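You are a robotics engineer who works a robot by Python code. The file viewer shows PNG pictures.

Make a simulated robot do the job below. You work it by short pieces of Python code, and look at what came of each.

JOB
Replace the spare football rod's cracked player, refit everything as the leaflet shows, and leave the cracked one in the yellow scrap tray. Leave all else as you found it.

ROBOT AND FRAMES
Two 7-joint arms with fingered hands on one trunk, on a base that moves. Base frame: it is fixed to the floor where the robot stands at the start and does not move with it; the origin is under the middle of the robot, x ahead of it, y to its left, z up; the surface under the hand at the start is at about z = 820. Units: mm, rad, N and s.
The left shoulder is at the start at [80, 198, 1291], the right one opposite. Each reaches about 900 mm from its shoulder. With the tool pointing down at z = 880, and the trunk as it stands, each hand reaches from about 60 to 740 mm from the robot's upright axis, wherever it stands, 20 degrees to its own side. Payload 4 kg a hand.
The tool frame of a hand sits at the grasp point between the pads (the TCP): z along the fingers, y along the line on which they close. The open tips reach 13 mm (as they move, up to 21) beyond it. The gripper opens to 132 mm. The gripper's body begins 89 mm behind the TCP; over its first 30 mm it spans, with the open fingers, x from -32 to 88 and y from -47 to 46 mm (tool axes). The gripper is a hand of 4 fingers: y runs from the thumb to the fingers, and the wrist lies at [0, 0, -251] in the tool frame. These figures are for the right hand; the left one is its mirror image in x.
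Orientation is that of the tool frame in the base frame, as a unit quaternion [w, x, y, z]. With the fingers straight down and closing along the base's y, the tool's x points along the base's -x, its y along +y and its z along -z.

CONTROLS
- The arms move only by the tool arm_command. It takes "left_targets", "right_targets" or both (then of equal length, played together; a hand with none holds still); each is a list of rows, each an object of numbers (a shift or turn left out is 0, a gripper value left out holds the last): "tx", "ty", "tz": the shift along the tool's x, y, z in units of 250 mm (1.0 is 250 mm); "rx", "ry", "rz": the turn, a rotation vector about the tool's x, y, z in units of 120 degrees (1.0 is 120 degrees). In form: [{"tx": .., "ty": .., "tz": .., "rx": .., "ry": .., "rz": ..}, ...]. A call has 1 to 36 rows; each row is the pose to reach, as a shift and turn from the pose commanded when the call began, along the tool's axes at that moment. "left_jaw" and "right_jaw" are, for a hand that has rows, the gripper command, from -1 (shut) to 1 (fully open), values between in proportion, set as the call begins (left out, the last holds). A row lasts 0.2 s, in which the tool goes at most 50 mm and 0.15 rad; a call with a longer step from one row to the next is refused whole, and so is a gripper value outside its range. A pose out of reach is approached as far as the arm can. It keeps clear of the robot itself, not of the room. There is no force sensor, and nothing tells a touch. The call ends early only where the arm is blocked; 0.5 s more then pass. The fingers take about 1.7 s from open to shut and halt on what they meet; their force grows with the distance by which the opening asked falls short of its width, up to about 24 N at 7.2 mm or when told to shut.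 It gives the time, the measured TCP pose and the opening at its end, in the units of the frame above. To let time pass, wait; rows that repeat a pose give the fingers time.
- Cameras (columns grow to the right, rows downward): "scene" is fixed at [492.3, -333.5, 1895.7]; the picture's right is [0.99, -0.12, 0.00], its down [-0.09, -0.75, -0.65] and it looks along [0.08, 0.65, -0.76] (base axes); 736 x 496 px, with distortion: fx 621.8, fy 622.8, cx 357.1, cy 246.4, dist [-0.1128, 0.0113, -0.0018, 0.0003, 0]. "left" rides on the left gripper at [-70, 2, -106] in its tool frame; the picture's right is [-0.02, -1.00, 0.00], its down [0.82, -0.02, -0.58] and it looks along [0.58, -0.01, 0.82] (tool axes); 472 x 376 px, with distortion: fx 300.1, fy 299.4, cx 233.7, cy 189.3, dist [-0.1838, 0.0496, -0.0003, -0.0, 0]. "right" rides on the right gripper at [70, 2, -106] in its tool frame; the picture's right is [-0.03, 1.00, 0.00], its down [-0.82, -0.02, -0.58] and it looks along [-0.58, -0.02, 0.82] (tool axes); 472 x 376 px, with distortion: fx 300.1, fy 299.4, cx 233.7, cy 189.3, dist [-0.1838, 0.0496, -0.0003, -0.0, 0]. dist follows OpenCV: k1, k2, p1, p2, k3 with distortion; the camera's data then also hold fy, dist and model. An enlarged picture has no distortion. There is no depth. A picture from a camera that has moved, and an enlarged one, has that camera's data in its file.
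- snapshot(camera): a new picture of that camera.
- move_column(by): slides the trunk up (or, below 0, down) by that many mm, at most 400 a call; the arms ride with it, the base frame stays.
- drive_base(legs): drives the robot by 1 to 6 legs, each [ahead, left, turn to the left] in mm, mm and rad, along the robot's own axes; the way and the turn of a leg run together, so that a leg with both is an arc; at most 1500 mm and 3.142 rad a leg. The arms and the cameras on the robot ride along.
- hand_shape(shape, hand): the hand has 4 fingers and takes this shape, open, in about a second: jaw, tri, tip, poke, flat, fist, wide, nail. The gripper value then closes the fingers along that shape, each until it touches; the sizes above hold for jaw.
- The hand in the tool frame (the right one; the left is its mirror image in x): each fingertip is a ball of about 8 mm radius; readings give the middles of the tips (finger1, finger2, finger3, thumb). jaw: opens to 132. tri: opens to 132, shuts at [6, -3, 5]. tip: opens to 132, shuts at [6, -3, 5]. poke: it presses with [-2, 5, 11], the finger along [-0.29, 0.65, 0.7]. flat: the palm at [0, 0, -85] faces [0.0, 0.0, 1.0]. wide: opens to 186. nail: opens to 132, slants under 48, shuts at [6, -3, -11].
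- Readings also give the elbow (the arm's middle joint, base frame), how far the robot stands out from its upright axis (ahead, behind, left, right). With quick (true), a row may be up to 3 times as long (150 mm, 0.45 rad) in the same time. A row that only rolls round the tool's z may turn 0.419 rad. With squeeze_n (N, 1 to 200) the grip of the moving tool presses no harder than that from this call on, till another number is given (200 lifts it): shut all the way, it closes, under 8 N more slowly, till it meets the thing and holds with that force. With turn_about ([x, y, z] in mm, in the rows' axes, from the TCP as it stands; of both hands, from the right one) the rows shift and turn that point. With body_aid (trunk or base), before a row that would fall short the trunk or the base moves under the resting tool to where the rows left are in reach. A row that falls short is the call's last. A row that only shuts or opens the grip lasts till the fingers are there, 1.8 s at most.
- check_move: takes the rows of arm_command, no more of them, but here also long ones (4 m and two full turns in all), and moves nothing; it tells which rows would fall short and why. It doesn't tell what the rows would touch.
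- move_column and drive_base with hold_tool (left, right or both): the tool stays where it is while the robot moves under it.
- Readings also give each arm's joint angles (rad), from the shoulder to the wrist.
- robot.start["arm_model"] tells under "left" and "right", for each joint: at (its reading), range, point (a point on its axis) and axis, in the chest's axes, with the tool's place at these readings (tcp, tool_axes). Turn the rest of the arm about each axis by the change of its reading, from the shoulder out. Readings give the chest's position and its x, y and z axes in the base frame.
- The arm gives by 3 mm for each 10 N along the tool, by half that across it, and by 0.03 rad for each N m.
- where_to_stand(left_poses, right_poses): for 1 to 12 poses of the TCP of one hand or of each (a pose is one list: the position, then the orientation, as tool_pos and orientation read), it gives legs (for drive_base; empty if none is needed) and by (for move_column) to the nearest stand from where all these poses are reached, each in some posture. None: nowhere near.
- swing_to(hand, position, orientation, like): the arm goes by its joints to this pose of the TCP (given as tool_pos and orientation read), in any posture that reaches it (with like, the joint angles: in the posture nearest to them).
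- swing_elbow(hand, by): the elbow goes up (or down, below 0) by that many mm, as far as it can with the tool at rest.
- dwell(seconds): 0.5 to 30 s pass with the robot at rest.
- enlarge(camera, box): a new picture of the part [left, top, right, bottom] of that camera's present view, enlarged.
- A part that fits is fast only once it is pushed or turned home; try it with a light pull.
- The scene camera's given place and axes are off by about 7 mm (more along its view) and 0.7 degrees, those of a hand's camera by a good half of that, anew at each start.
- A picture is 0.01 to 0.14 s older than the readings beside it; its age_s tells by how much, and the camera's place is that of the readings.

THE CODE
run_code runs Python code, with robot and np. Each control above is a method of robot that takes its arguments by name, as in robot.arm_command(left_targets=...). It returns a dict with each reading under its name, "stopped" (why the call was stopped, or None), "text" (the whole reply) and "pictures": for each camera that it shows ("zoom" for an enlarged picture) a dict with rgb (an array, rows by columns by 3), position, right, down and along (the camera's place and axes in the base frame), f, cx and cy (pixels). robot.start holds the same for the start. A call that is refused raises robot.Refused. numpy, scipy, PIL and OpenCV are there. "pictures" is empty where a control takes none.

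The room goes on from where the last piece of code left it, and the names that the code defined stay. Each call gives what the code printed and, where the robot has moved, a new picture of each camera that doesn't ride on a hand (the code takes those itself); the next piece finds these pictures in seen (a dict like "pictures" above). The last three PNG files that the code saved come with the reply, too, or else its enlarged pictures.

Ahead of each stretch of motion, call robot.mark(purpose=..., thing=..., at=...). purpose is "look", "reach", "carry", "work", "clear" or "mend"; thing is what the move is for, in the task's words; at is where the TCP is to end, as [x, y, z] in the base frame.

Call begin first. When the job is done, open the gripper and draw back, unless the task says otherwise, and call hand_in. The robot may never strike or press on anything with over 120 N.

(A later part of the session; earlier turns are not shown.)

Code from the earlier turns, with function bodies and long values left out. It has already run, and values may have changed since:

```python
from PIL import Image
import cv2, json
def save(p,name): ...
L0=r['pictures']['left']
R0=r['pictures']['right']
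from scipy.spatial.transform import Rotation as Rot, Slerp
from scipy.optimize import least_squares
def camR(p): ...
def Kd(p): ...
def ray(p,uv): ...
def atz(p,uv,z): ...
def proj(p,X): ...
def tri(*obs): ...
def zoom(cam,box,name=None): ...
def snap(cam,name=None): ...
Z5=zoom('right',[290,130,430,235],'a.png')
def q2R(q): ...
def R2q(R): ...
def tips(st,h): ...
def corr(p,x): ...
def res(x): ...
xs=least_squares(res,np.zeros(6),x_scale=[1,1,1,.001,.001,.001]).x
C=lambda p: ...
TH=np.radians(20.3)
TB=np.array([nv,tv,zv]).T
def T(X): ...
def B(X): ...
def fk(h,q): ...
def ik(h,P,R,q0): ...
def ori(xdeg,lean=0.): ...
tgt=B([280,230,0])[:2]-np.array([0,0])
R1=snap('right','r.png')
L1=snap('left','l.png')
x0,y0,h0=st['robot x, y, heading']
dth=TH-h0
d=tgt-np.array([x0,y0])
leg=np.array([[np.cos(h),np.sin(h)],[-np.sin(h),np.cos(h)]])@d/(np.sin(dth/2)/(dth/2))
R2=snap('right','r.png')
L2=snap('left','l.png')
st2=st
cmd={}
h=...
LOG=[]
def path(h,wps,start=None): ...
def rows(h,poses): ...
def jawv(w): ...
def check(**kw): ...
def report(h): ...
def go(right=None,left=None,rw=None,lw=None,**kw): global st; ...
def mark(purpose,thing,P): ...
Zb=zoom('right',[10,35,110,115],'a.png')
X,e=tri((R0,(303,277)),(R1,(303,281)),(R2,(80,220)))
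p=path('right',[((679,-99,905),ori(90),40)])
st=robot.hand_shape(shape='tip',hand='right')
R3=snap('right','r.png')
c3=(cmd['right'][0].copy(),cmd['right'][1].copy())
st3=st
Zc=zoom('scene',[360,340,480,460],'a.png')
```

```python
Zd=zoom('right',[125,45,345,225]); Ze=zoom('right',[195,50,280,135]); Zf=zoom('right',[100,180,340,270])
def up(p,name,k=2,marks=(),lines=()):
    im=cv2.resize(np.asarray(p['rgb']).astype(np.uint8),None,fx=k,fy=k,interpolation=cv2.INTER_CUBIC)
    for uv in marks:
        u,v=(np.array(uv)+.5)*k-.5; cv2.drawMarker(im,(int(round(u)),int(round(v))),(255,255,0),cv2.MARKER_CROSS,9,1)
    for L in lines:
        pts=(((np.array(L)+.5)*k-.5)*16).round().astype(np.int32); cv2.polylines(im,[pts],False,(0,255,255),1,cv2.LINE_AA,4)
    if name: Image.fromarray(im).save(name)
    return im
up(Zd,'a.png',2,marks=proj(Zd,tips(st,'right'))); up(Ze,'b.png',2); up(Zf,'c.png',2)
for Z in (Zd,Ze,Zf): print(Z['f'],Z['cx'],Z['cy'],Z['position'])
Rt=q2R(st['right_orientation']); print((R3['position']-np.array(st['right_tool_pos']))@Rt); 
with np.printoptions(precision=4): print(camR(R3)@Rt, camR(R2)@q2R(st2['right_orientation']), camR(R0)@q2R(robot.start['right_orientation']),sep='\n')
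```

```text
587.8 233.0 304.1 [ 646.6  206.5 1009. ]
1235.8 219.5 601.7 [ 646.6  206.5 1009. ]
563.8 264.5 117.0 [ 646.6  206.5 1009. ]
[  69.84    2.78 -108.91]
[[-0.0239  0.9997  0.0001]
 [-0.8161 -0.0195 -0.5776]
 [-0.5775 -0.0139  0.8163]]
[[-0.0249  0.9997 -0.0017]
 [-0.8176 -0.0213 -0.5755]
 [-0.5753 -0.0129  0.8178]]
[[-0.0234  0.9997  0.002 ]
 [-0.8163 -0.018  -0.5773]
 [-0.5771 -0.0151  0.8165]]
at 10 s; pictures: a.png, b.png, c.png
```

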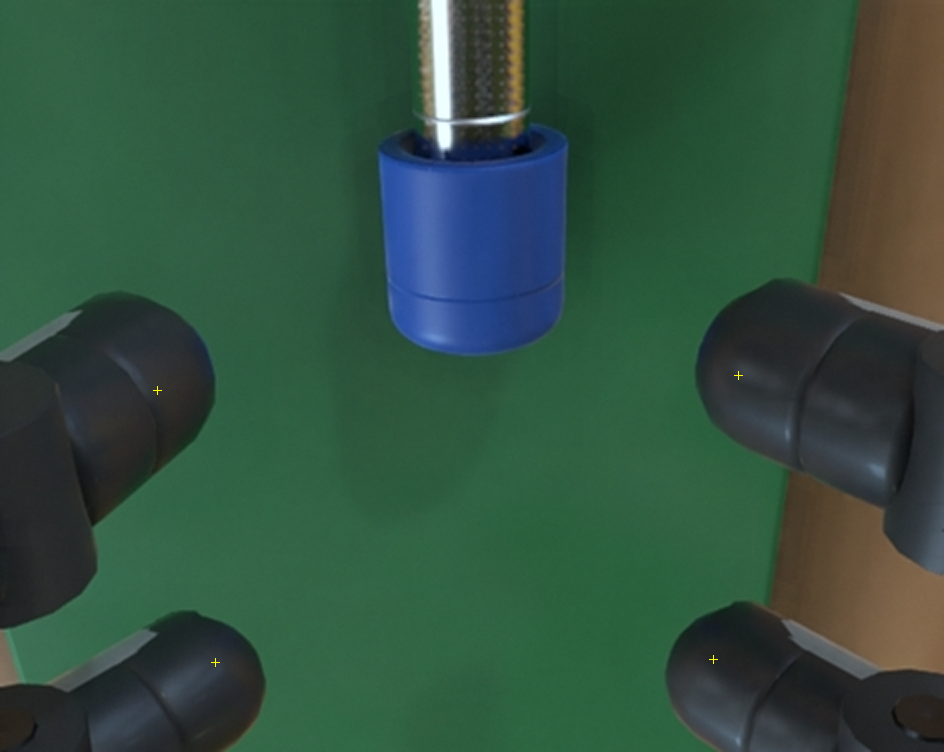

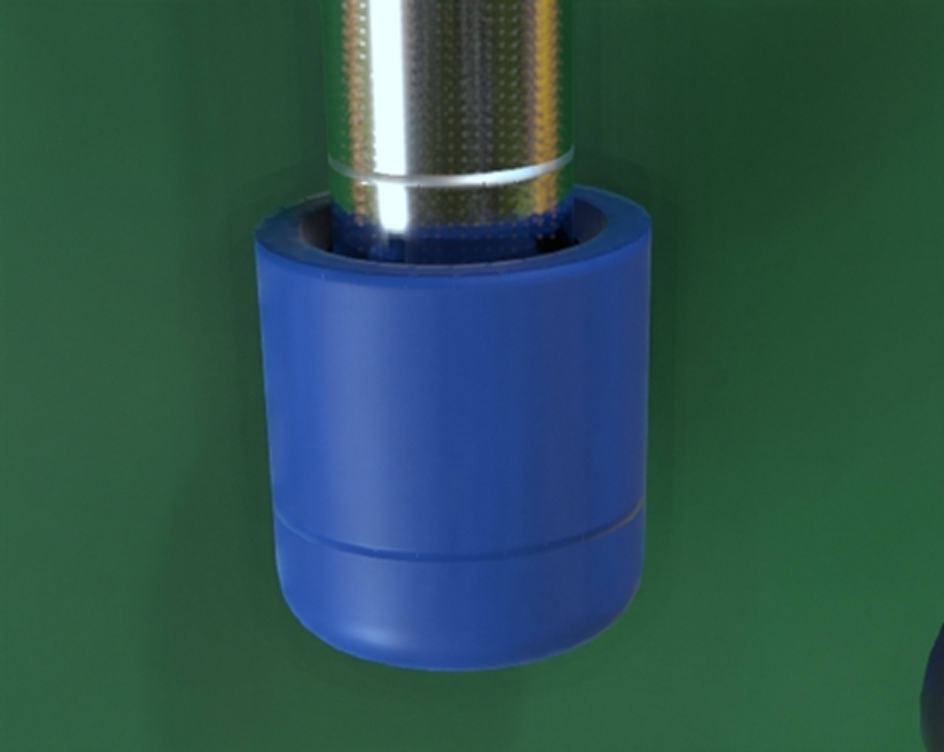

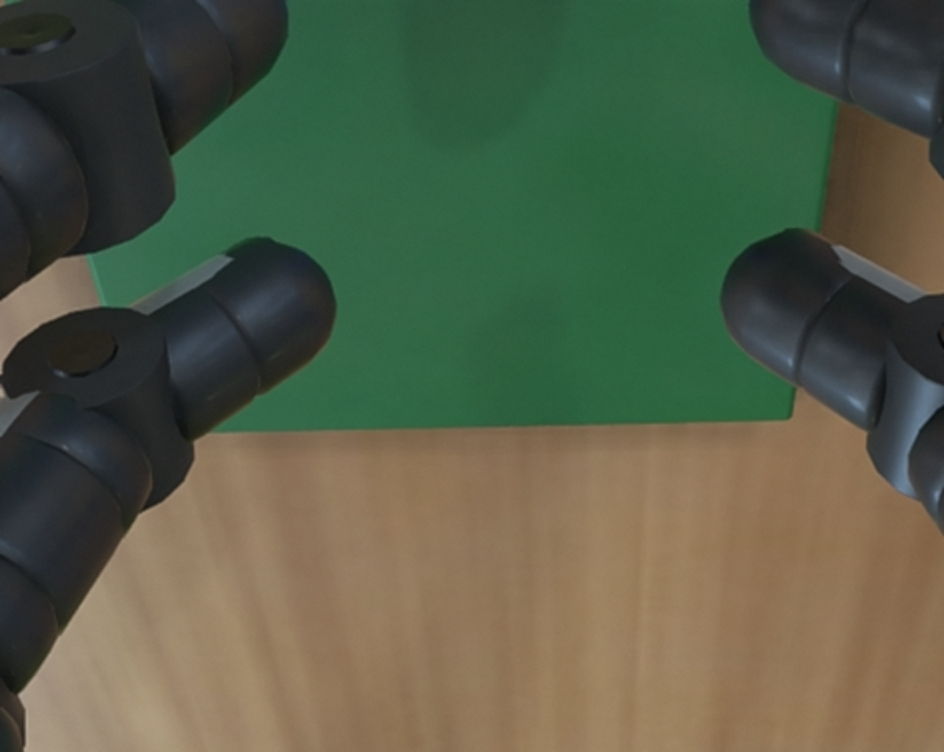

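```python
def orth(M):
    U,_,Vt=np.linalg.svd(M); return U@Vt
HE0={'right':(np.array([69.,2.3,-106.5]),orth(np.array([[-0.0241,0.9997,0.0001],[-0.8167,-0.0196,-0.5768],[-0.5766,-0.014,0.8169]]))),
     'left':(np.array([-69.5,2.3,-105.6]),orth((camR(L0)@q2R(robot.start['left_orientation'])+camR(L1)@q2R([-0.001,-0.104,0.995,-0.001])+camR(L2)@q2R(st2['left_orientation']))/3))}
HE={h:np.zeros(6) for h in HE0}
def cam(p,pose,h='right',he=None,dp=np.zeros(6)):
    "picture p with its camera placed from a tool pose (table frame) and the fitted mount"
    he=HE[h] if he is None else he
    P=pose[0]+dp[:3]; R=Rot.from_rotvec(dp[3:]).as_matrix()@pose[1]
    c=HE0[h][0]+he[:3]; M=Rot.from_rotvec(he[3:]).as_matrix()@HE0[h][1]
    q=dict(p); q['position']=P+R@c; q['right'],q['down'],q['along']=M@R.T; return q
def h2(uv,k=2): return (np.array(uv,float)+.5)/k-.5
def circ(c,r,ax=(0,1,0),n=73,a0=0,a1=2*np.pi):
    ax=np.array(ax,float); ax/=np.linalg.norm(ax); e1=np.cross(ax,[0,0,1.]) if abs(ax[2])<.9 else np.array([1.,0,0]); e1-=ax*(e1@ax); e1/=np.linalg.norm(e1); e2=np.cross(e1,ax)
    a=np.linspace(a0,a1,n); return np.array(c)+r*(np.outer(np.cos(a),e1)+np.outer(np.sin(a),e2))
def dpoly(L,uv):
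    a,b=L[:-1],L[1:]; d=b-a; k=np.clip(((uv-a)*d).sum(1)/np.maximum((d*d).sum(1),1e-12),0,1); e=uv-(a+k[:,None]*d); n=np.linalg.norm(e,axis=1); i=n.argmin()
    return n[i]*np.sign(d[i,0]*e[i,1]-d[i,1]*e[i,0])
def dline(p,uv,c,ax):
    o,v=ray(p,uv); m=np.cross(v,ax); return abs((o-c)@m)/np.linalg.norm(m)
I=(np.zeros(3),np.eye(3))
pose0=(T([597.4,75.8,943.4])+[0,-0.5,0],TB.T@q2R(robot.start['right_orientation'])); pose2=(np.array([726.,32.2,942.7]),ori(167.96))
def res(x):
    he=x[:6]; d0,d2,d3=x[6:12],x[12:18],x[18:24]; cs,ct,cz,rc,Ls,rr,yaw=x[24:31]; mc=x[31:34]; off=x[34]
    ax=np.array([-np.sin(yaw),np.cos(yaw),0]); c=np.array([cs,ct,cz]); r=[]
    for (u,v),tip in zip([(775,368),(735,672),(197,680),(133,372)],[(18,30.3,5),(-18,30.3,5),(-18,-30.3,5),(18,-30.3,5)]):
        tp=np.array(tip)+off*np.array([0,np.sign(tip[1])*.7,-.7]); r+=list((proj(cam(Zd,I,he=he),tp)-h2((u,v)))/3)
    for uv,tip in zip([(417,128),(394,203),(75,209),(48,135)],[(18,74.2,5),(-18,74.2,5),(-18,-74.2,5),(18,-74.2,5)]):
        tp=np.array(tip)+off*np.array([0,np.sign(tip[1])*.3,-.95]); r+=list((proj(cam(R0,I,he=he),tp)-uv)/2)
    for p,pose,d,mouth,seam,rod in ((Ze,c3,d3,[h2(a) for a in [(256,237),(652,222),(450,274),(320,265),(590,258)]],[h2(a) for a in [(275,515),(350,549),(450,558),(570,541),(644,503)]],[h2(a) for a in [(322,0),(329,160),(573,0),(574,150)]]),
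        (Zb,pose2,d2,[(205,110),(186,150),(200,205),(235,248),(270,257),(297,232)],[(108,140),(103,170),(125,225),(160,265),(183,276)],[(240,131),(470,57),(290,221),(470,176)]),
        (Z5,pose0,d0,[(189,136),(211,190),(214,218)],[(124,155),(140,190),(151,235)],[(200,149),(375,92),(220,199),(395,150)])):
        q=cam(p,pose,he=he,dp=d); A=proj(q,circ(c,rc,ax)); Bq=proj(q,circ(c-Ls*ax,rc,ax))
        r+=[dpoly(A,np.array(u))/2 for u in mouth]+[dpoly(Bq,np.array(u))/1.5 for u in seam]+[(dline(q,u,c,ax)-rr)/0.5 for u in rod]
    q=cam(R2,pose2,he=he,dp=d2); r+=[dline(q,(240,16),c,ax)/1.5]
    r+=list((proj(cam(R0,pose0,he=he,dp=d0),mc)-(225,246))/1)+list((proj(cam(Zf,c3,he=he,dp=d3),mc)-h2((791,419)))/1.5)
    pr=np.array([1,1,1,.003,.003,.003])
    return np.concatenate([r,he[:3]/3,he[3:]/.006,d0/pr/1.3,d2/pr,d3/pr,[(off-1)/2,yaw/.01]])
x0=np.concatenate([np.zeros(24),[675,-69,856,12,18,7.5,0],[728,-198,832],[1]])
sc=np.array(([1]*3+[.002]*3)*4+[1]*6+[.002]+[1]*4)
s=least_squares(res,x0,x_scale=sc); x=s.x
print('he',x[:3],np.degrees(x[3:6])); 
for i in (6,12,18): print(x[i:i+3],np.degrees(x[i+3:i+6]))
print('cap',x[24:30],np.degrees(x[30]),'mat',x[31:34],'off',x[34]); print(s.fun.round(1))
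print('sd',np.sqrt(np.diag(np.linalg.inv(s.jac.T@s.jac)))[[0,1,2,24,25,26,27,33]])
```

```text
he [-5.23  0.61  7.69] [0.01 0.23 0.21]
[0.55 0.49 0.  ] [ 0.01 -0.02  0.03]
[0.29 0.64 0.18] [-0.08 -0.01 -0.03]
[-0.61 -0.93 -0.18] [-0.    0.01  0.02]
cap [676.35 -72.19 853.38  11.41  15.12   7.07] 0.1154446886390431 mat [ 725.43 -200.21  833.82] off 0.10181324783140248
[ 0.1 -0.5 -0.1 -0.9 -0.6 -0.9  0.1  1.   0.3  1.   0.1 -0.6 -0.2 -1.2 -0.   1.1  1.1  0.9  0.7  0.6  0.4 -0.3 -0.7 -0.7 -0.1 -0.3 -0.7 -0.7 -0.7 -0.5  0.1
  0.2 -3.  -3.7 -0.2 -0.8 -0.7  1.5  2.1  0.4  0.4  0.5  2.4 -0.6  0.6  1.1  0.6 -0.1 -0.5 -0.1 -0.8 -0.8  0.5 -0.7  0.6  0.3  0.  -0.1  0.   0.1 -1.7  0.2
  2.6  0.   0.7  0.6  0.4  0.4  0.   0.1 -0.1  0.1  0.3  0.6  0.2 -0.5 -0.1 -0.2 -0.6 -0.9 -0.2 -0.   0.1  0.1 -0.4  0.2]
sd [0.72 0.67 1.1  0.8  0.91 1.93 0.15 2.64]
at 10 s; pictures: none, as the robot has not moved
```

```python
HE['right']=x[:6].copy(); xb1=x.copy()
mark('reach','cap',(677,-99.5,858.5))
go(right=path('right',[((677,-99.5,858.5),None,15)]))
def now(h='right'): return (cmd[h][0].copy(),cmd[h][1].copy())
c4=now(); R4=snap('right','r.png'); Zg=zoom('right',[145,70,325,214]); Zh=zoom('right',[180,85,290,175])
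capc=np.array([677.0,-71.3,853.6])
q=cam(Zh,c4); up(Zh,'b.png',2,lines=[proj(q,circ(capc,11.4)),proj(q,circ(capc-[0,15.1,0],11.4))])
up(Zg,'a.png',2)
```

```text
t 12.0 stopped None ["right joints allow a turn about the tool's z of: [1.571, -2.967]"]
right cmd [677.  -99.5 858.5] err [-2.29  1.22  0.9 ] rot [ 0.   0.  -0.1] w 44.9 q [0.401, -0.452, 1.009, 1.428, 2.059, 2.627, 1.653] chest z 1295.8
   tips [[18.5, 31.3, 5.3], [-17.5, 31.3, 4.8], [-18.1, -31.2, 5.2], [17.7, -31.2, 5.9]]
at 12 s; pictures: scene, r.png, b.png, a.png
```

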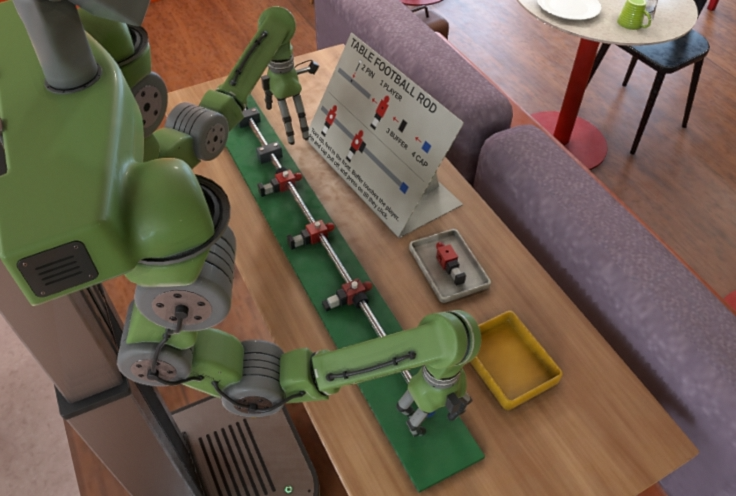

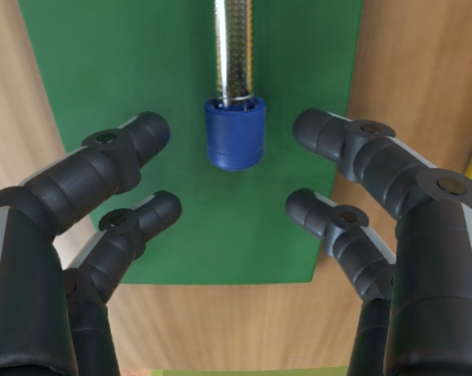

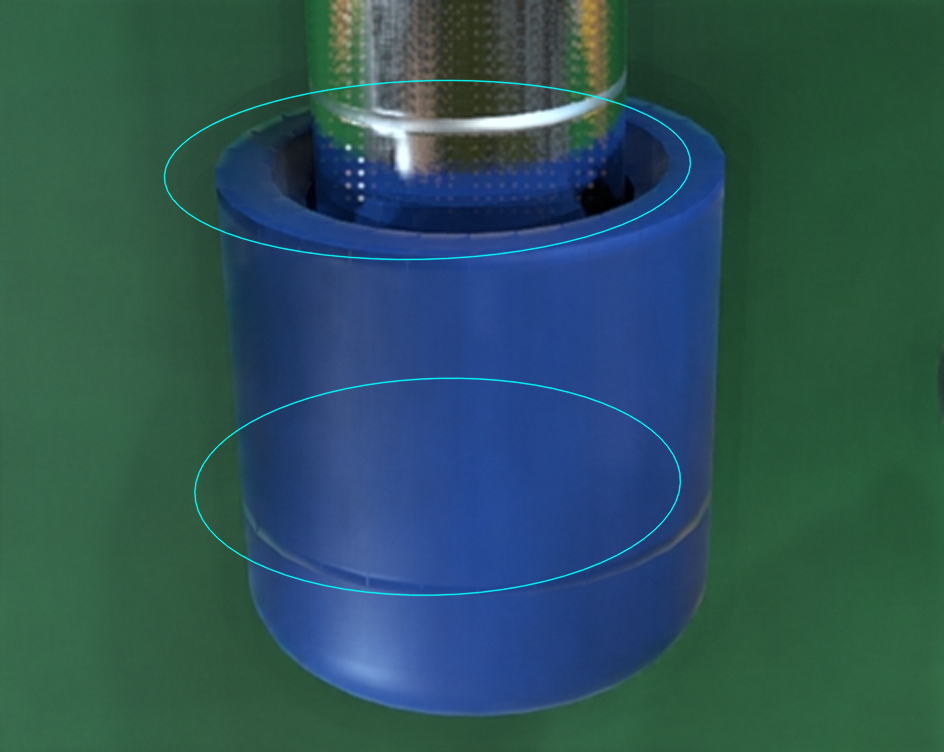

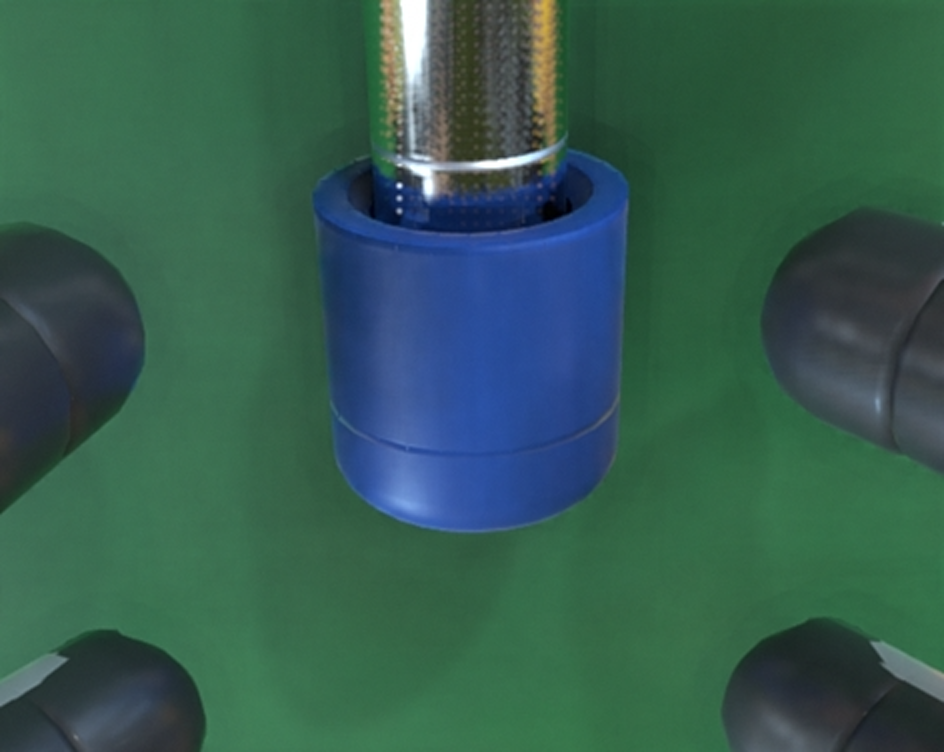

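```python
def fkT(s_,h,chest=None):
    p,R,_=fk(h,np.array(s_[h+'_joint angles'])); 
    return p,R
for c,s_ in LOG:
    p,R=fkT(s_,'right'); print(c['right'][0],p-c['right'][0],np.degrees(Rot.from_matrix(R@c['right'][1].T).as_rotvec()),T(s_['chest position']))
print(T(R3['position'])-cam(R3,c3,he=np.zeros(6))['position'],T(R4['position'])-cam(R4,c4,he=np.zeros(6))['position'])
res1=res
def res2(x):
    r=list(res1(x[:35])); he=x[:6]; d=x[35:41]; cs,ct,cz,rc,Ls,rr,yaw=x[24:31]; mc=x[31:34]
    ax=np.array([-np.sin(yaw),np.cos(yaw),0]); c=np.array([cs,ct,cz])
    q=cam(Zh,c4,he=he,dp=d); A=proj(q,circ(c,rc,ax)); Bq=proj(q,circ(c-Ls*ax,rc,ax))
    r+=[dpoly(A,h2(u))/2 for u in [(217,175),(725,158),(470,255),(300,232),(650,226)]]+[dpoly(Bq,h2(u))/1.5 for u in [(245,515),(350,578),(470,593),(620,567),(712,497)]]+[(dline(q,h2(u),c,ax)-rr)/.5 for u in [(305,0),(313,110),(628,0),(627,80)]]
    r+=list((proj(cam(R4,c4,he=he,dp=d),mc)-(311,281.5))/1)
    return np.concatenate([r,d/np.array([1,1,1,.003,.003,.003])])
s=least_squares(res2,np.concatenate([xb1,np.zeros(6)]),x_scale=np.concatenate([sc,[1]*3+[.002]*3])); x=s.x
print('he',x[:3],np.degrees(x[3:6])); 
for i in (6,12,18,35): print(x[i:i+3],np.degrees(x[i+3:i+6]))
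print('cap',x[24:30],np.degrees(x[30]),'mat',x[31:34],'off',x[34]); print(s.fun[-22:].round(1))
print('cap mouth in tool frame',(x[24:27]-c4[0]-x[35:38])@c4[1])
```

```text
[ 675. -100.  900.] [ -284.84  -231.28 -1291.54] [ 0.37 -0.34 -0.02] [ 283.12  230.7  1294.5 ]
[677.  -99.5 858.5] [ -286.03  -231.1  -1294.04] [ 0.29 -0.22  0.16] [ 283.92  230.84 1295.8 ]
[0.78 0.35 2.5 ] [1.05 0.5  1.2 ]
he [-5.4   0.33  7.95] [-0.    0.13  0.21]
[0.62 0.12 0.02] [-0.01 -0.03  0.01]
[ 0.85  0.87 -0.06] [-0.07 -0.04 -0.03]
[ 0.26 -0.63 -0.28] [-0.01 -0.01 -0.04]
[-1.47 -0.31  0.33] [0.05 0.   0.09]
cap [677.25 -72.21 852.27  11.34  15.31   7.03] 0.07007300768918007 mat [ 726.32 -200.69  833.01] off -0.012449254430335463
[ 1.1  0.7  0.   1.2  0.2 -0.2 -0.3 -0.7  0.   0.  -0.4 -0.5 -0.4 -0.4  0.3 -0.2 -1.5 -0.3  0.3  0.3  0.   0.5]
cap mouth in tool frame [27.6   1.72  6.56]
at 12 s; pictures: none, as the robot has not moved
```

```python
HE['right']=x[:6].copy(); xb2=x.copy()
mark('reach','cap',(678.3,-99.5,857.3))
p=path('right',[((678.3,-99.5,857.3),None,15)])
go(right=p*5,rw=8)
c5=now(); R5=snap('right','r.png'); Zi=zoom('right',[180,85,290,175]); up(Zi,'a.png',2)
```

```text
t 13.5 stopped None ["right joints allow a turn about the tool's z of: [1.571, -3.142]"]
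right cmd [678.3 -99.5 857.3] err [-1.63  0.17  2.5 ] rot [0.   0.   0.06] w 16.1 q [0.401, -0.443, 1.005, 1.422, 2.061, 2.625, 1.655] chest z 1295.9
   tips [[17.8, 16.1, 4.9], [-17.9, 5.6, 1.3], [-18.0, -5.8, 1.1], [17.7, -15.2, 4.9]]
at 13 s; pictures: scene, r.png, a.png
```

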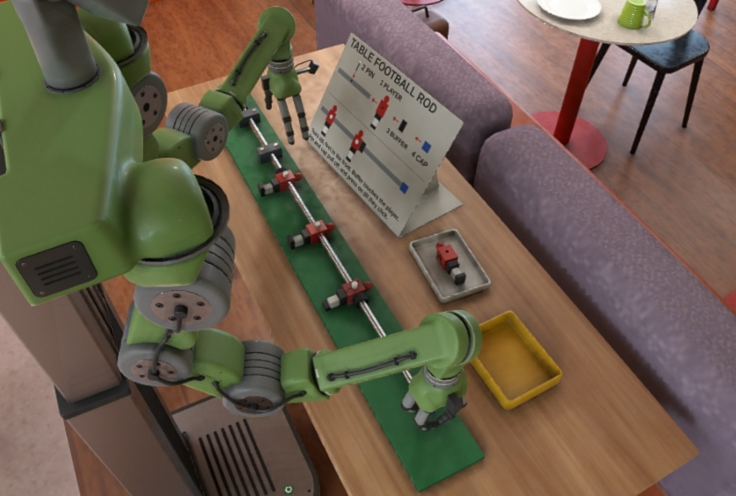

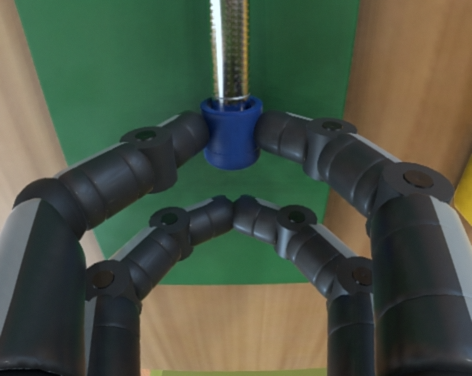

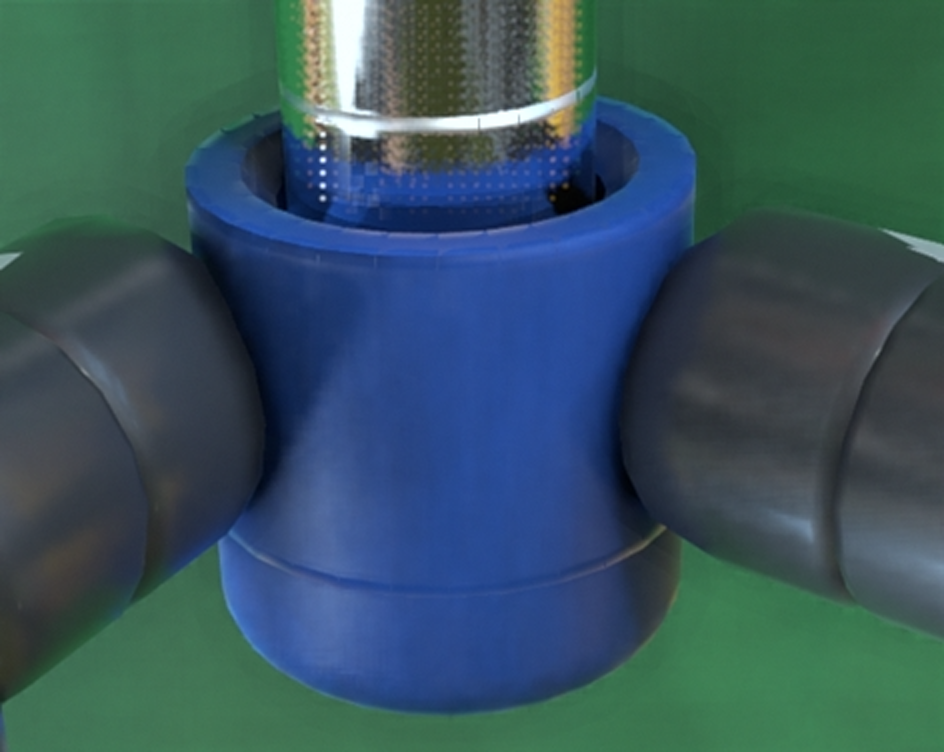

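```python
print(Zg['f'],Zh['f'],Zi['f'],Zd['f'])
Zj=zoom('right',[150,160,320,260]); up(Zj,'a.png',2); print(Zj['f'])
Zk=zoom('right',[140,70,330,200]); up(Zk,'b.png',2,marks=proj(cam(Zk,I),st['right_fingertips'])); print(Zk['f'])
Zl=zoom('scene',[390,375,480,450],'c.png')
```

```text
749.9 1210.1 1210.1 587.8
812.3
709.6
at 13 s; pictures: a.png, b.png, c.png
```

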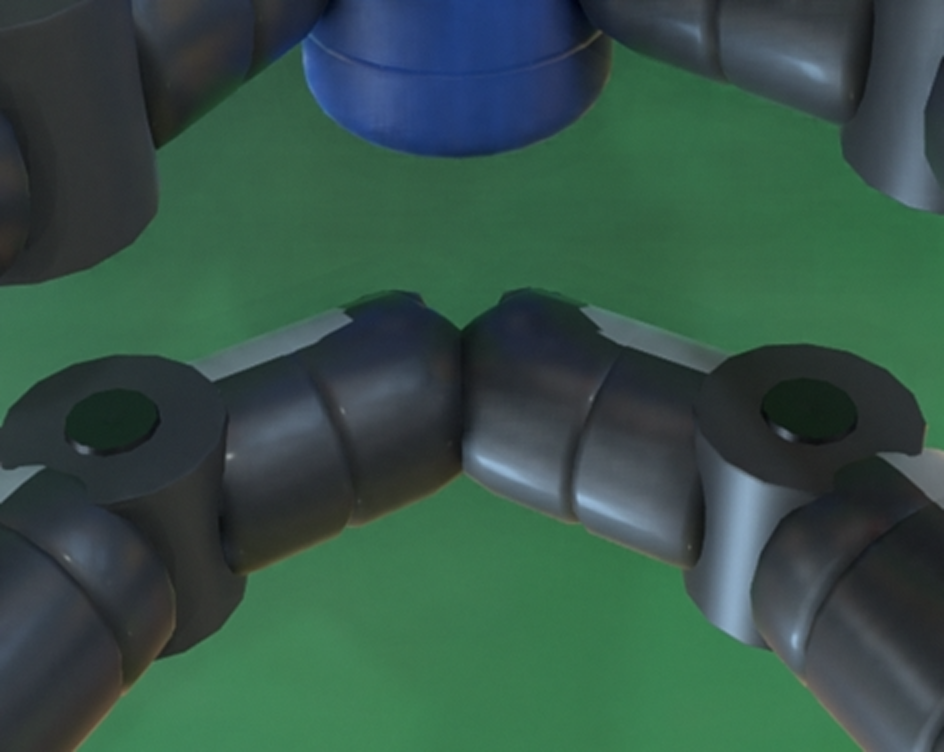

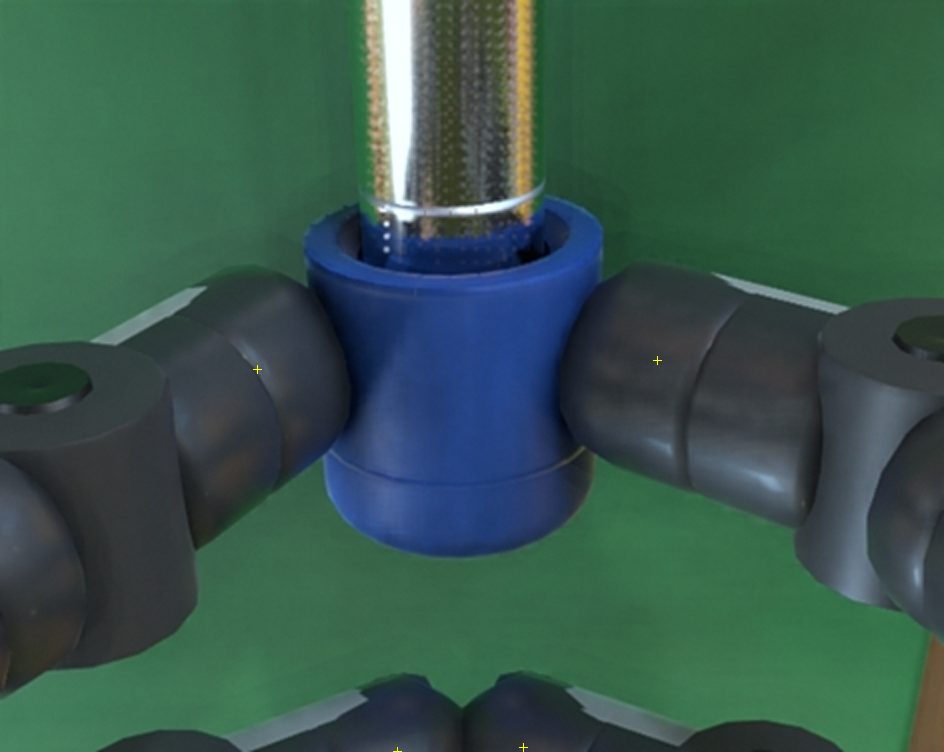

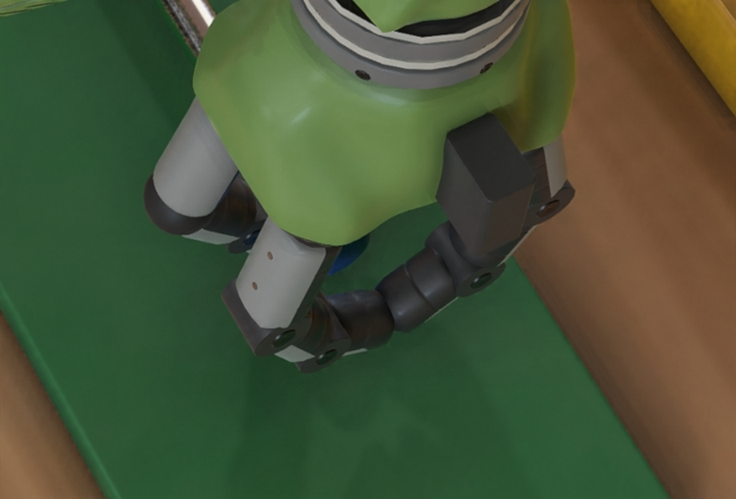

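```python
def SC(p,x=None):
    q=corr(p,xs if x is None else x)
    for k in ('position','right','down','along'): q[k]=T(q[k])
    return q
def ball(q,c,r): 
    return proj(q,circ(c,r,np.array(c)-q['position'],37))
q=SC(Zc); P3=c3[0]+xb2[18:21]; tp=P3+np.array(st3['right_fingertips'])@c3[1].T
capm=xb2[24:27]
def crop(p,box,k,name,lines=(),marks=()):
    im=up(p,None,k,marks=marks,lines=lines); l,t,r,b=[int(v*k) for v in box]; Image.fromarray(im[t:b,l:r]).save(name)
crop(Zc,[320,230,560,380],4,'a.png',lines=[ball(q,t_,8) for t_ in tp]+[proj(q,circ(capm-[0,15.3,0],11.35)),proj(q,circ(capm-[0,22.5,0],8))])
crop(Zc,[320,230,560,380],4,'b.png')
print(proj(q,tp),proj(q,capm-[0,15.3,0]),proj(q,capm-[0,15.3,5]))
```

```text
[[459.85 210.59]
 [507.51 280.62]
 [383.21 341.81]
 [338.52 272.15]] [402.85 292.07] [401.9  297.09]
at 13 s; pictures: a.png, b.png
```

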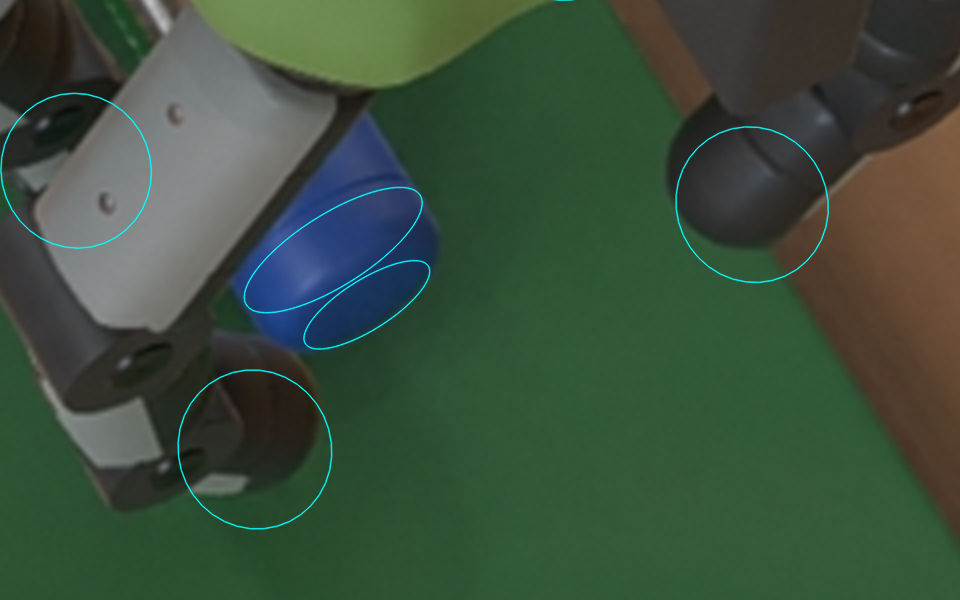

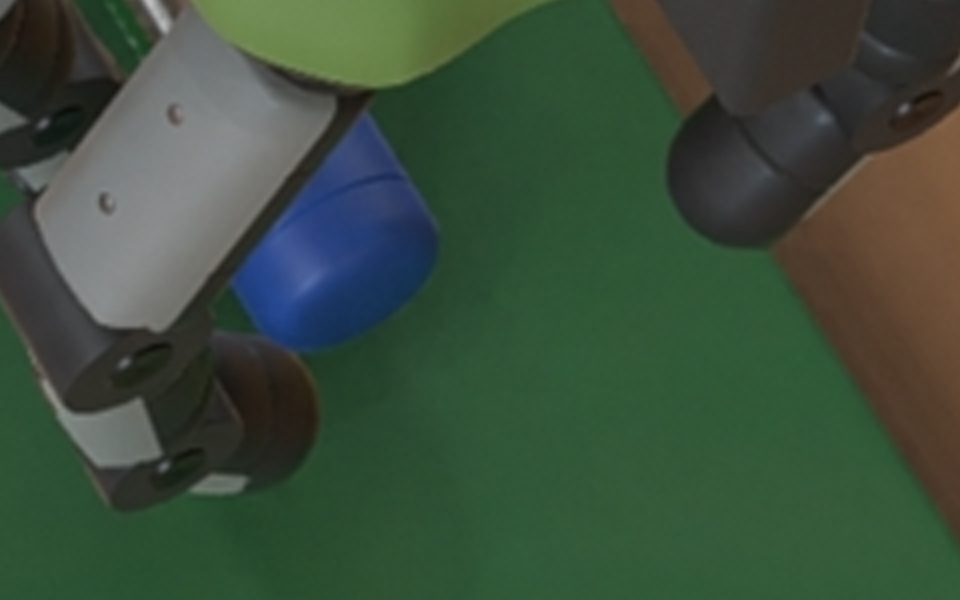

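```python
mark('reach','cap',(678.3,-102,852.5))
p0=now(); p=[p0]+path('right',[((678.3,-102,852.5),None,3)])
go(right=p,rw=27)
c6=now(); Zm=zoom('right',[180,85,290,175])
go(right=[now()]*3,rw=12)
c7=now(); R7=snap('right','r.png'); Zn=zoom('right',[180,85,290,175]); up(Zm,'a.png',2); up(Zn,'b.png',2)
```

```text
t 15.2 stopped None ["right joints allow a turn about the tool's z of: [1.571, -3.316]"]
right cmd [ 678.3 -102.   852.5] err [-0.74 -0.11  2.1 ] rot [ 0.   0.  -0.1] w 27.2 q [0.408, -0.435, 0.979, 1.429, 2.079, 2.604, 1.665] chest z 1295.7
   tips [[17.7, 20.7, 5.0], [-17.8, 21.0, 5.1], [-17.7, -21.7, 5.2], [18.0, -21.1, 4.2]]
t 16.7 stopped None ["right joints allow a turn about the tool's z of: [1.571, -3.316]"]
right cmd [ 678.3 -102.   852.5] err [-0.47  1.49 -0.1 ] rot [ 0.   0.  -0.1] w 16.7 q [0.405, -0.435, 0.976, 1.435, 2.08, 2.601, 1.67] chest z 1295.7
   tips [[17.4, 16.2, 4.7], [-18.6, 5.3, 1.4], [-17.5, -4.6, 1.0], [17.6, -15.9, 3.7]]
at 17 s; pictures: scene, r.png, a.png, b.png
```

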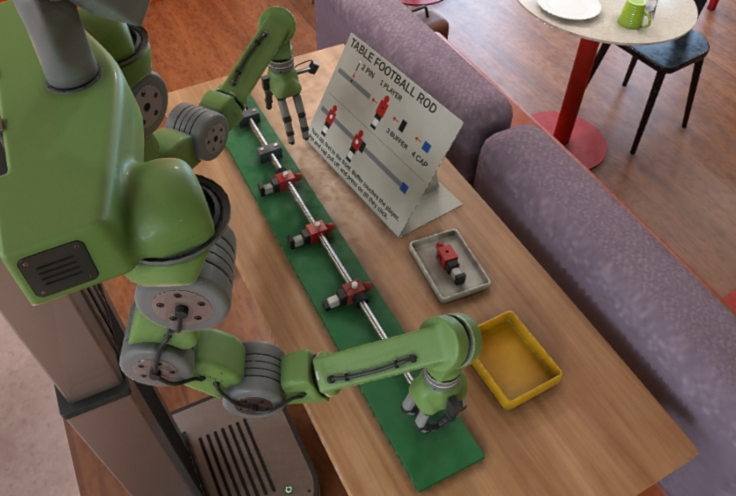

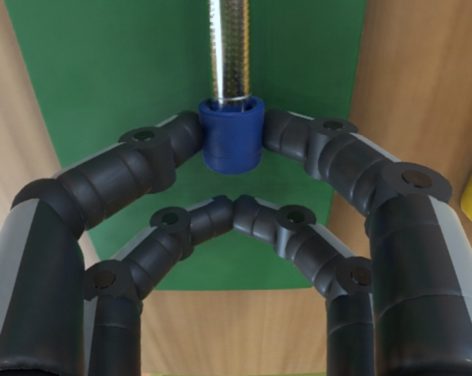

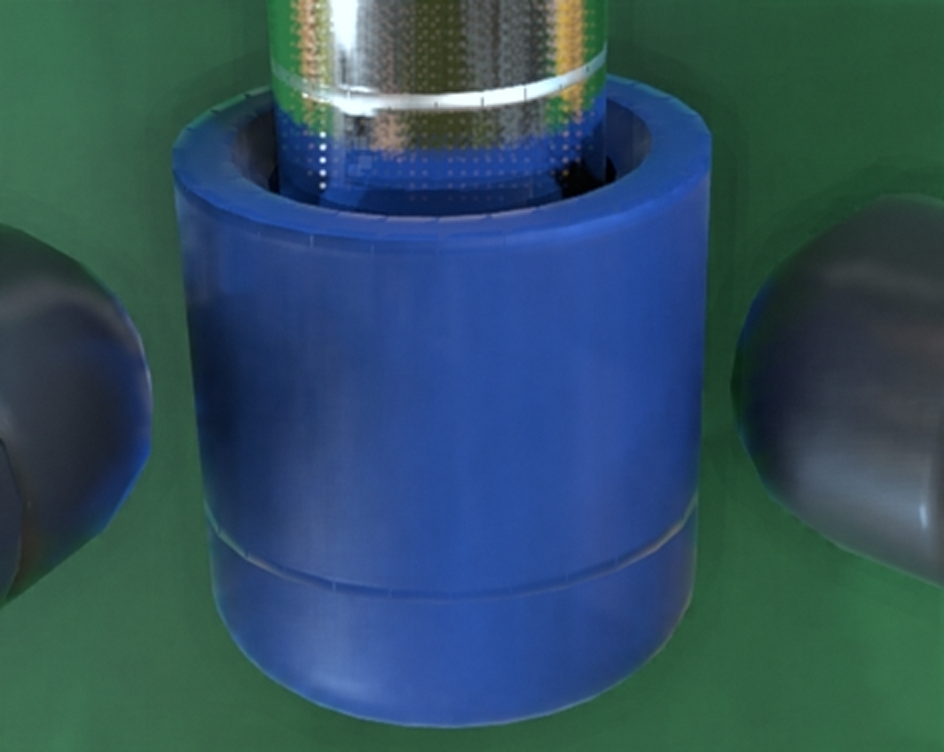

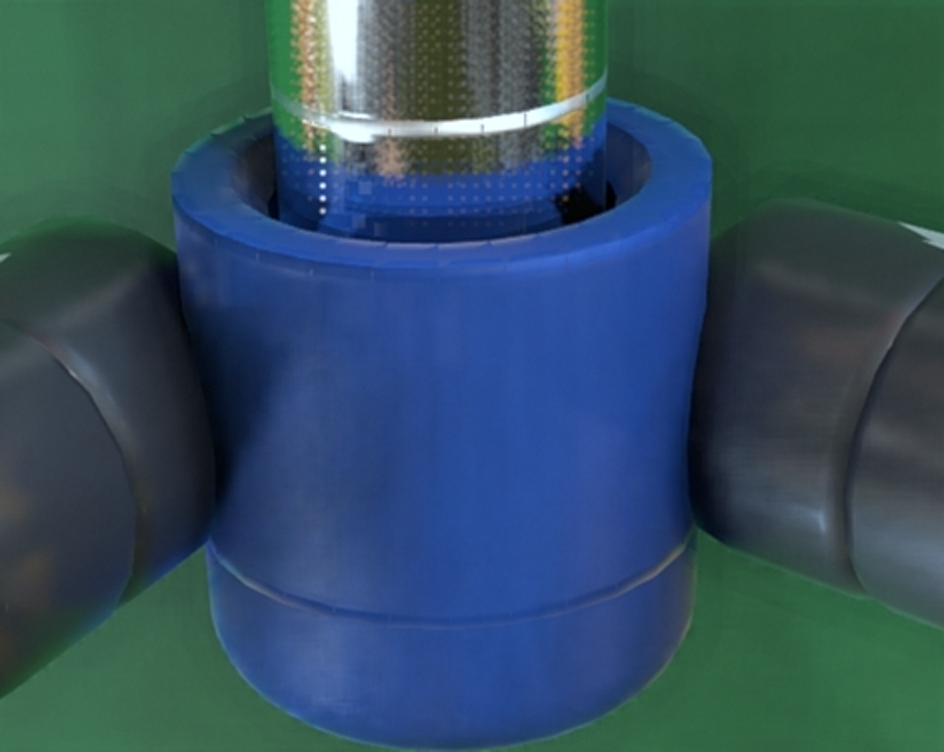

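```python
mark('work','cap',(678.3,-134,852.5))
go(right=path('right',[((678.3,-110,852.5),None,2.7),((678.3,-134,852.5),None,6)]))
c8=now(); R8=snap('right','r.png'); Zo=zoom('right',[180,85,290,175]); Zp=zoom('right',[160,0,305,125]); up(Zo,'a.png',2); up(Zp,'b.png',2)
```

```text
t 18.5 stopped None ["right joints allow a turn about the tool's z of: [1.571, -4.887]"]
right cmd [ 678.3 -134.   852.5] err [-1.38  0.78  0.7 ] rot [ 0.16 -0.03 -0.1 ] w 14.7 q [0.49, -0.384, 0.974, 1.379, 2.093, 2.588, 1.597] chest z 1295.7
   tips [[17.4, 16.2, 4.7], [-17.8, 6.3, 2.4], [-17.8, -6.4, 1.2], [18.5, -16.0, 5.1]]
at 19 s; pictures: scene, r.png, a.png, b.png
```

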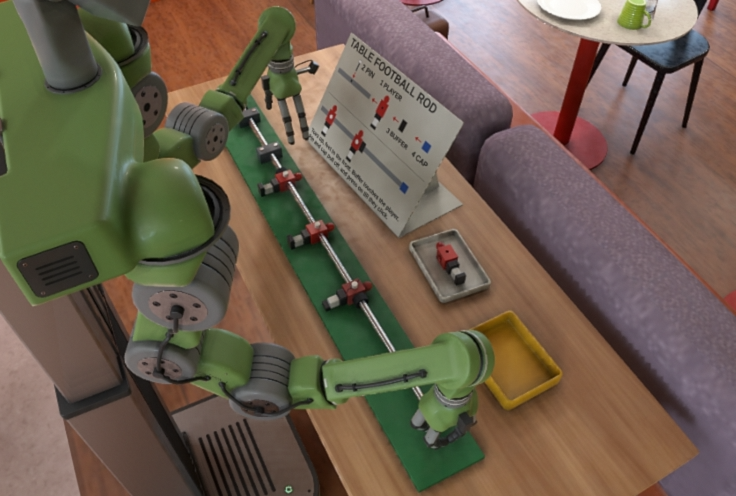

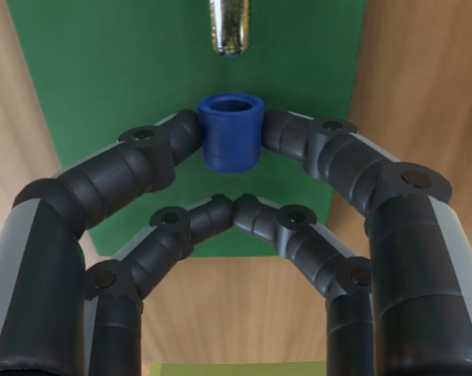

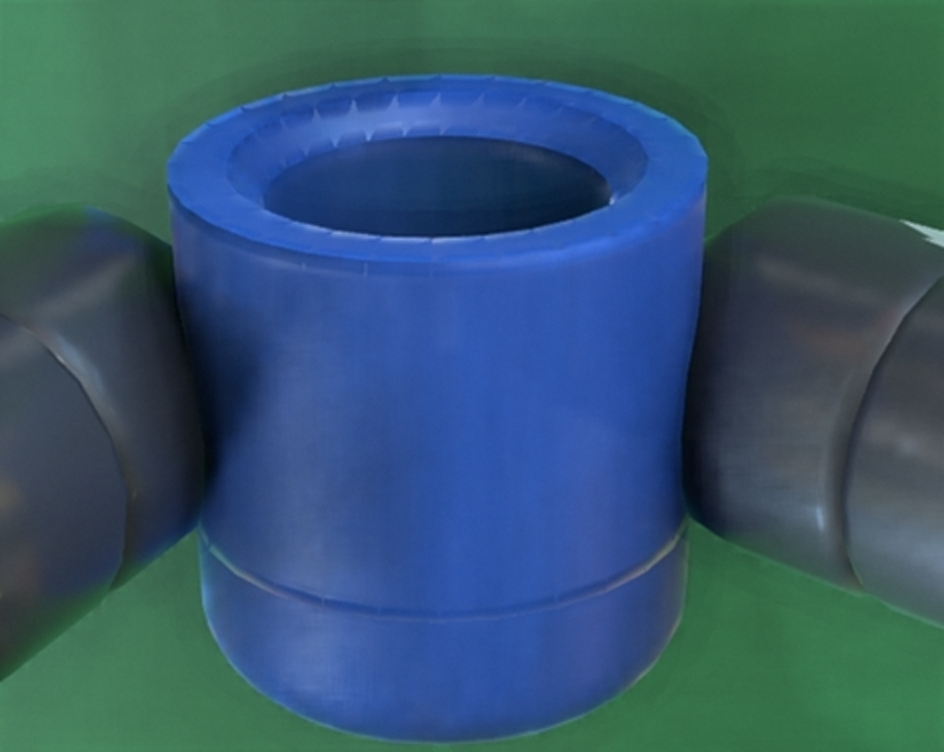

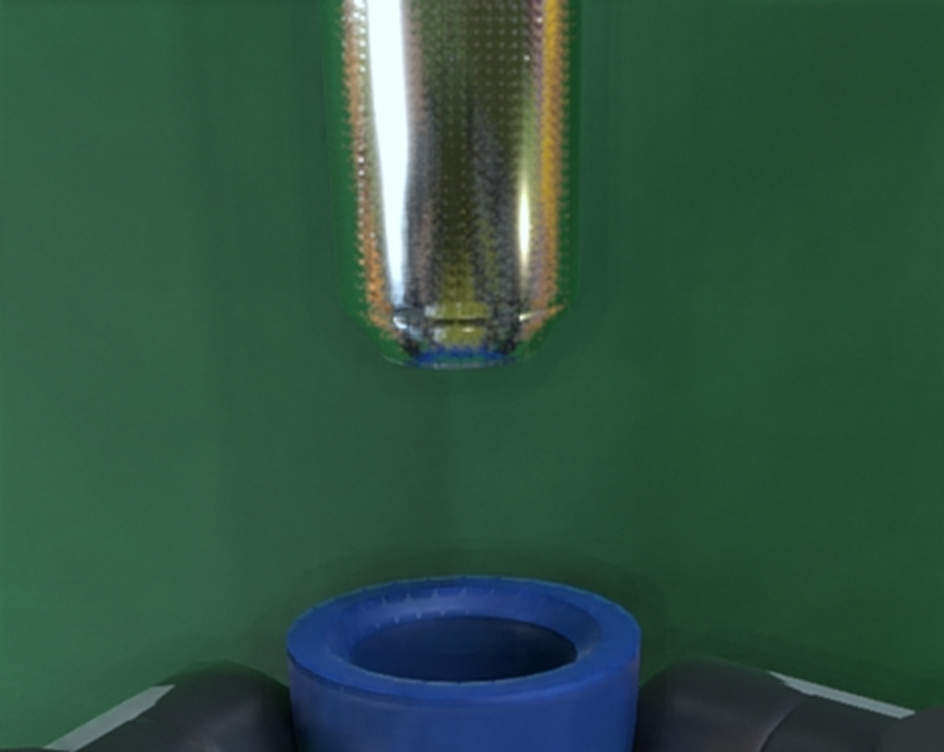

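```python
print('grey corners',atz(cam(R2,pose2),(352,184),835),atz(cam(R2,pose2),(345,275),835))
mark('carry','cap',(782,257,838))
p=path('right',[((690,-128,878),None,28),((735,-40,895),None,48),((782,225,895),None,48),((782,257,875),None,25)])
check(right=p)
go(right=p)
c9=now(); R9=snap('right','r.png')
```

```text
grey corners [823.43 113.28 835.  ] [947.45 107.   835.  ]
every row is in reach
right fingertips at the last pose, as now bent (base frame): [[652.0, 535.0, 871.0], [655.0, 498.0, 874.0], [644.0, 493.0, 874.0], [621.0, 525.0, 871.0]]
t 22.5 stopped None ["right joints allow a turn about the tool's z of: [0.524, -5.934]"]
right cmd [782. 257. 875.] err [-2.7   0.96  2.  ] rot [ 0.   0.  -0.1] w 15.2 q [-0.494, 0.276, 0.421, 1.325, 1.983, 2.714, 2.473] chest z 1296.3
   tips [[17.4, 16.2, 4.7], [-17.4, 6.6, 0.8], [-18.3, -5.9, 0.8], [18.5, -16.0, 5.1]]
at 23 s; pictures: scene, r.png
```

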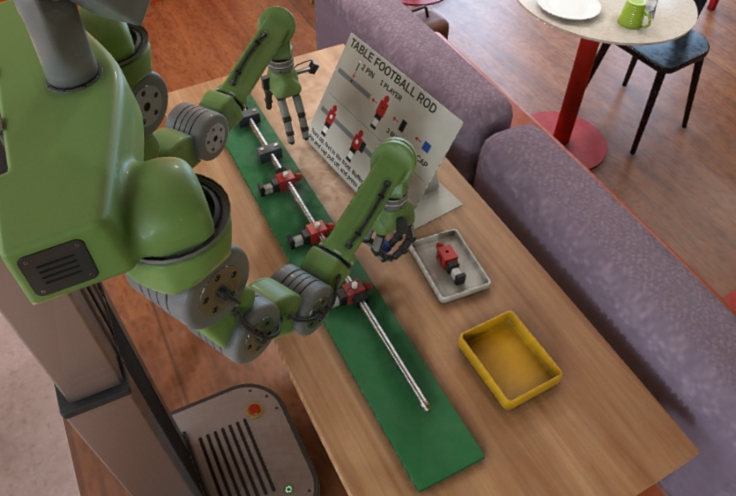

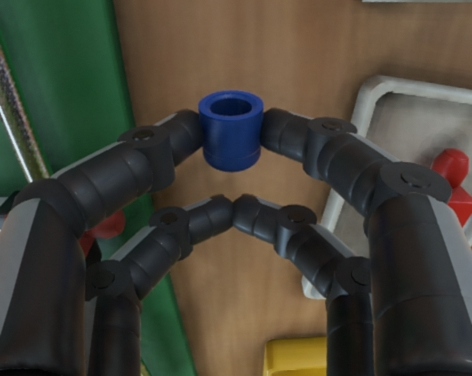

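```python
Zq=zoom('right',[60,0,200,130]); up(Zq,'a.png',2)
Zr=zoom('right',[180,85,290,175]); up(Zr,'b.png',2)
crop(R8,[300,0,420,120],6,'c.png')
```

```text
at 23 s; pictures: a.png, b.png, c.png
```

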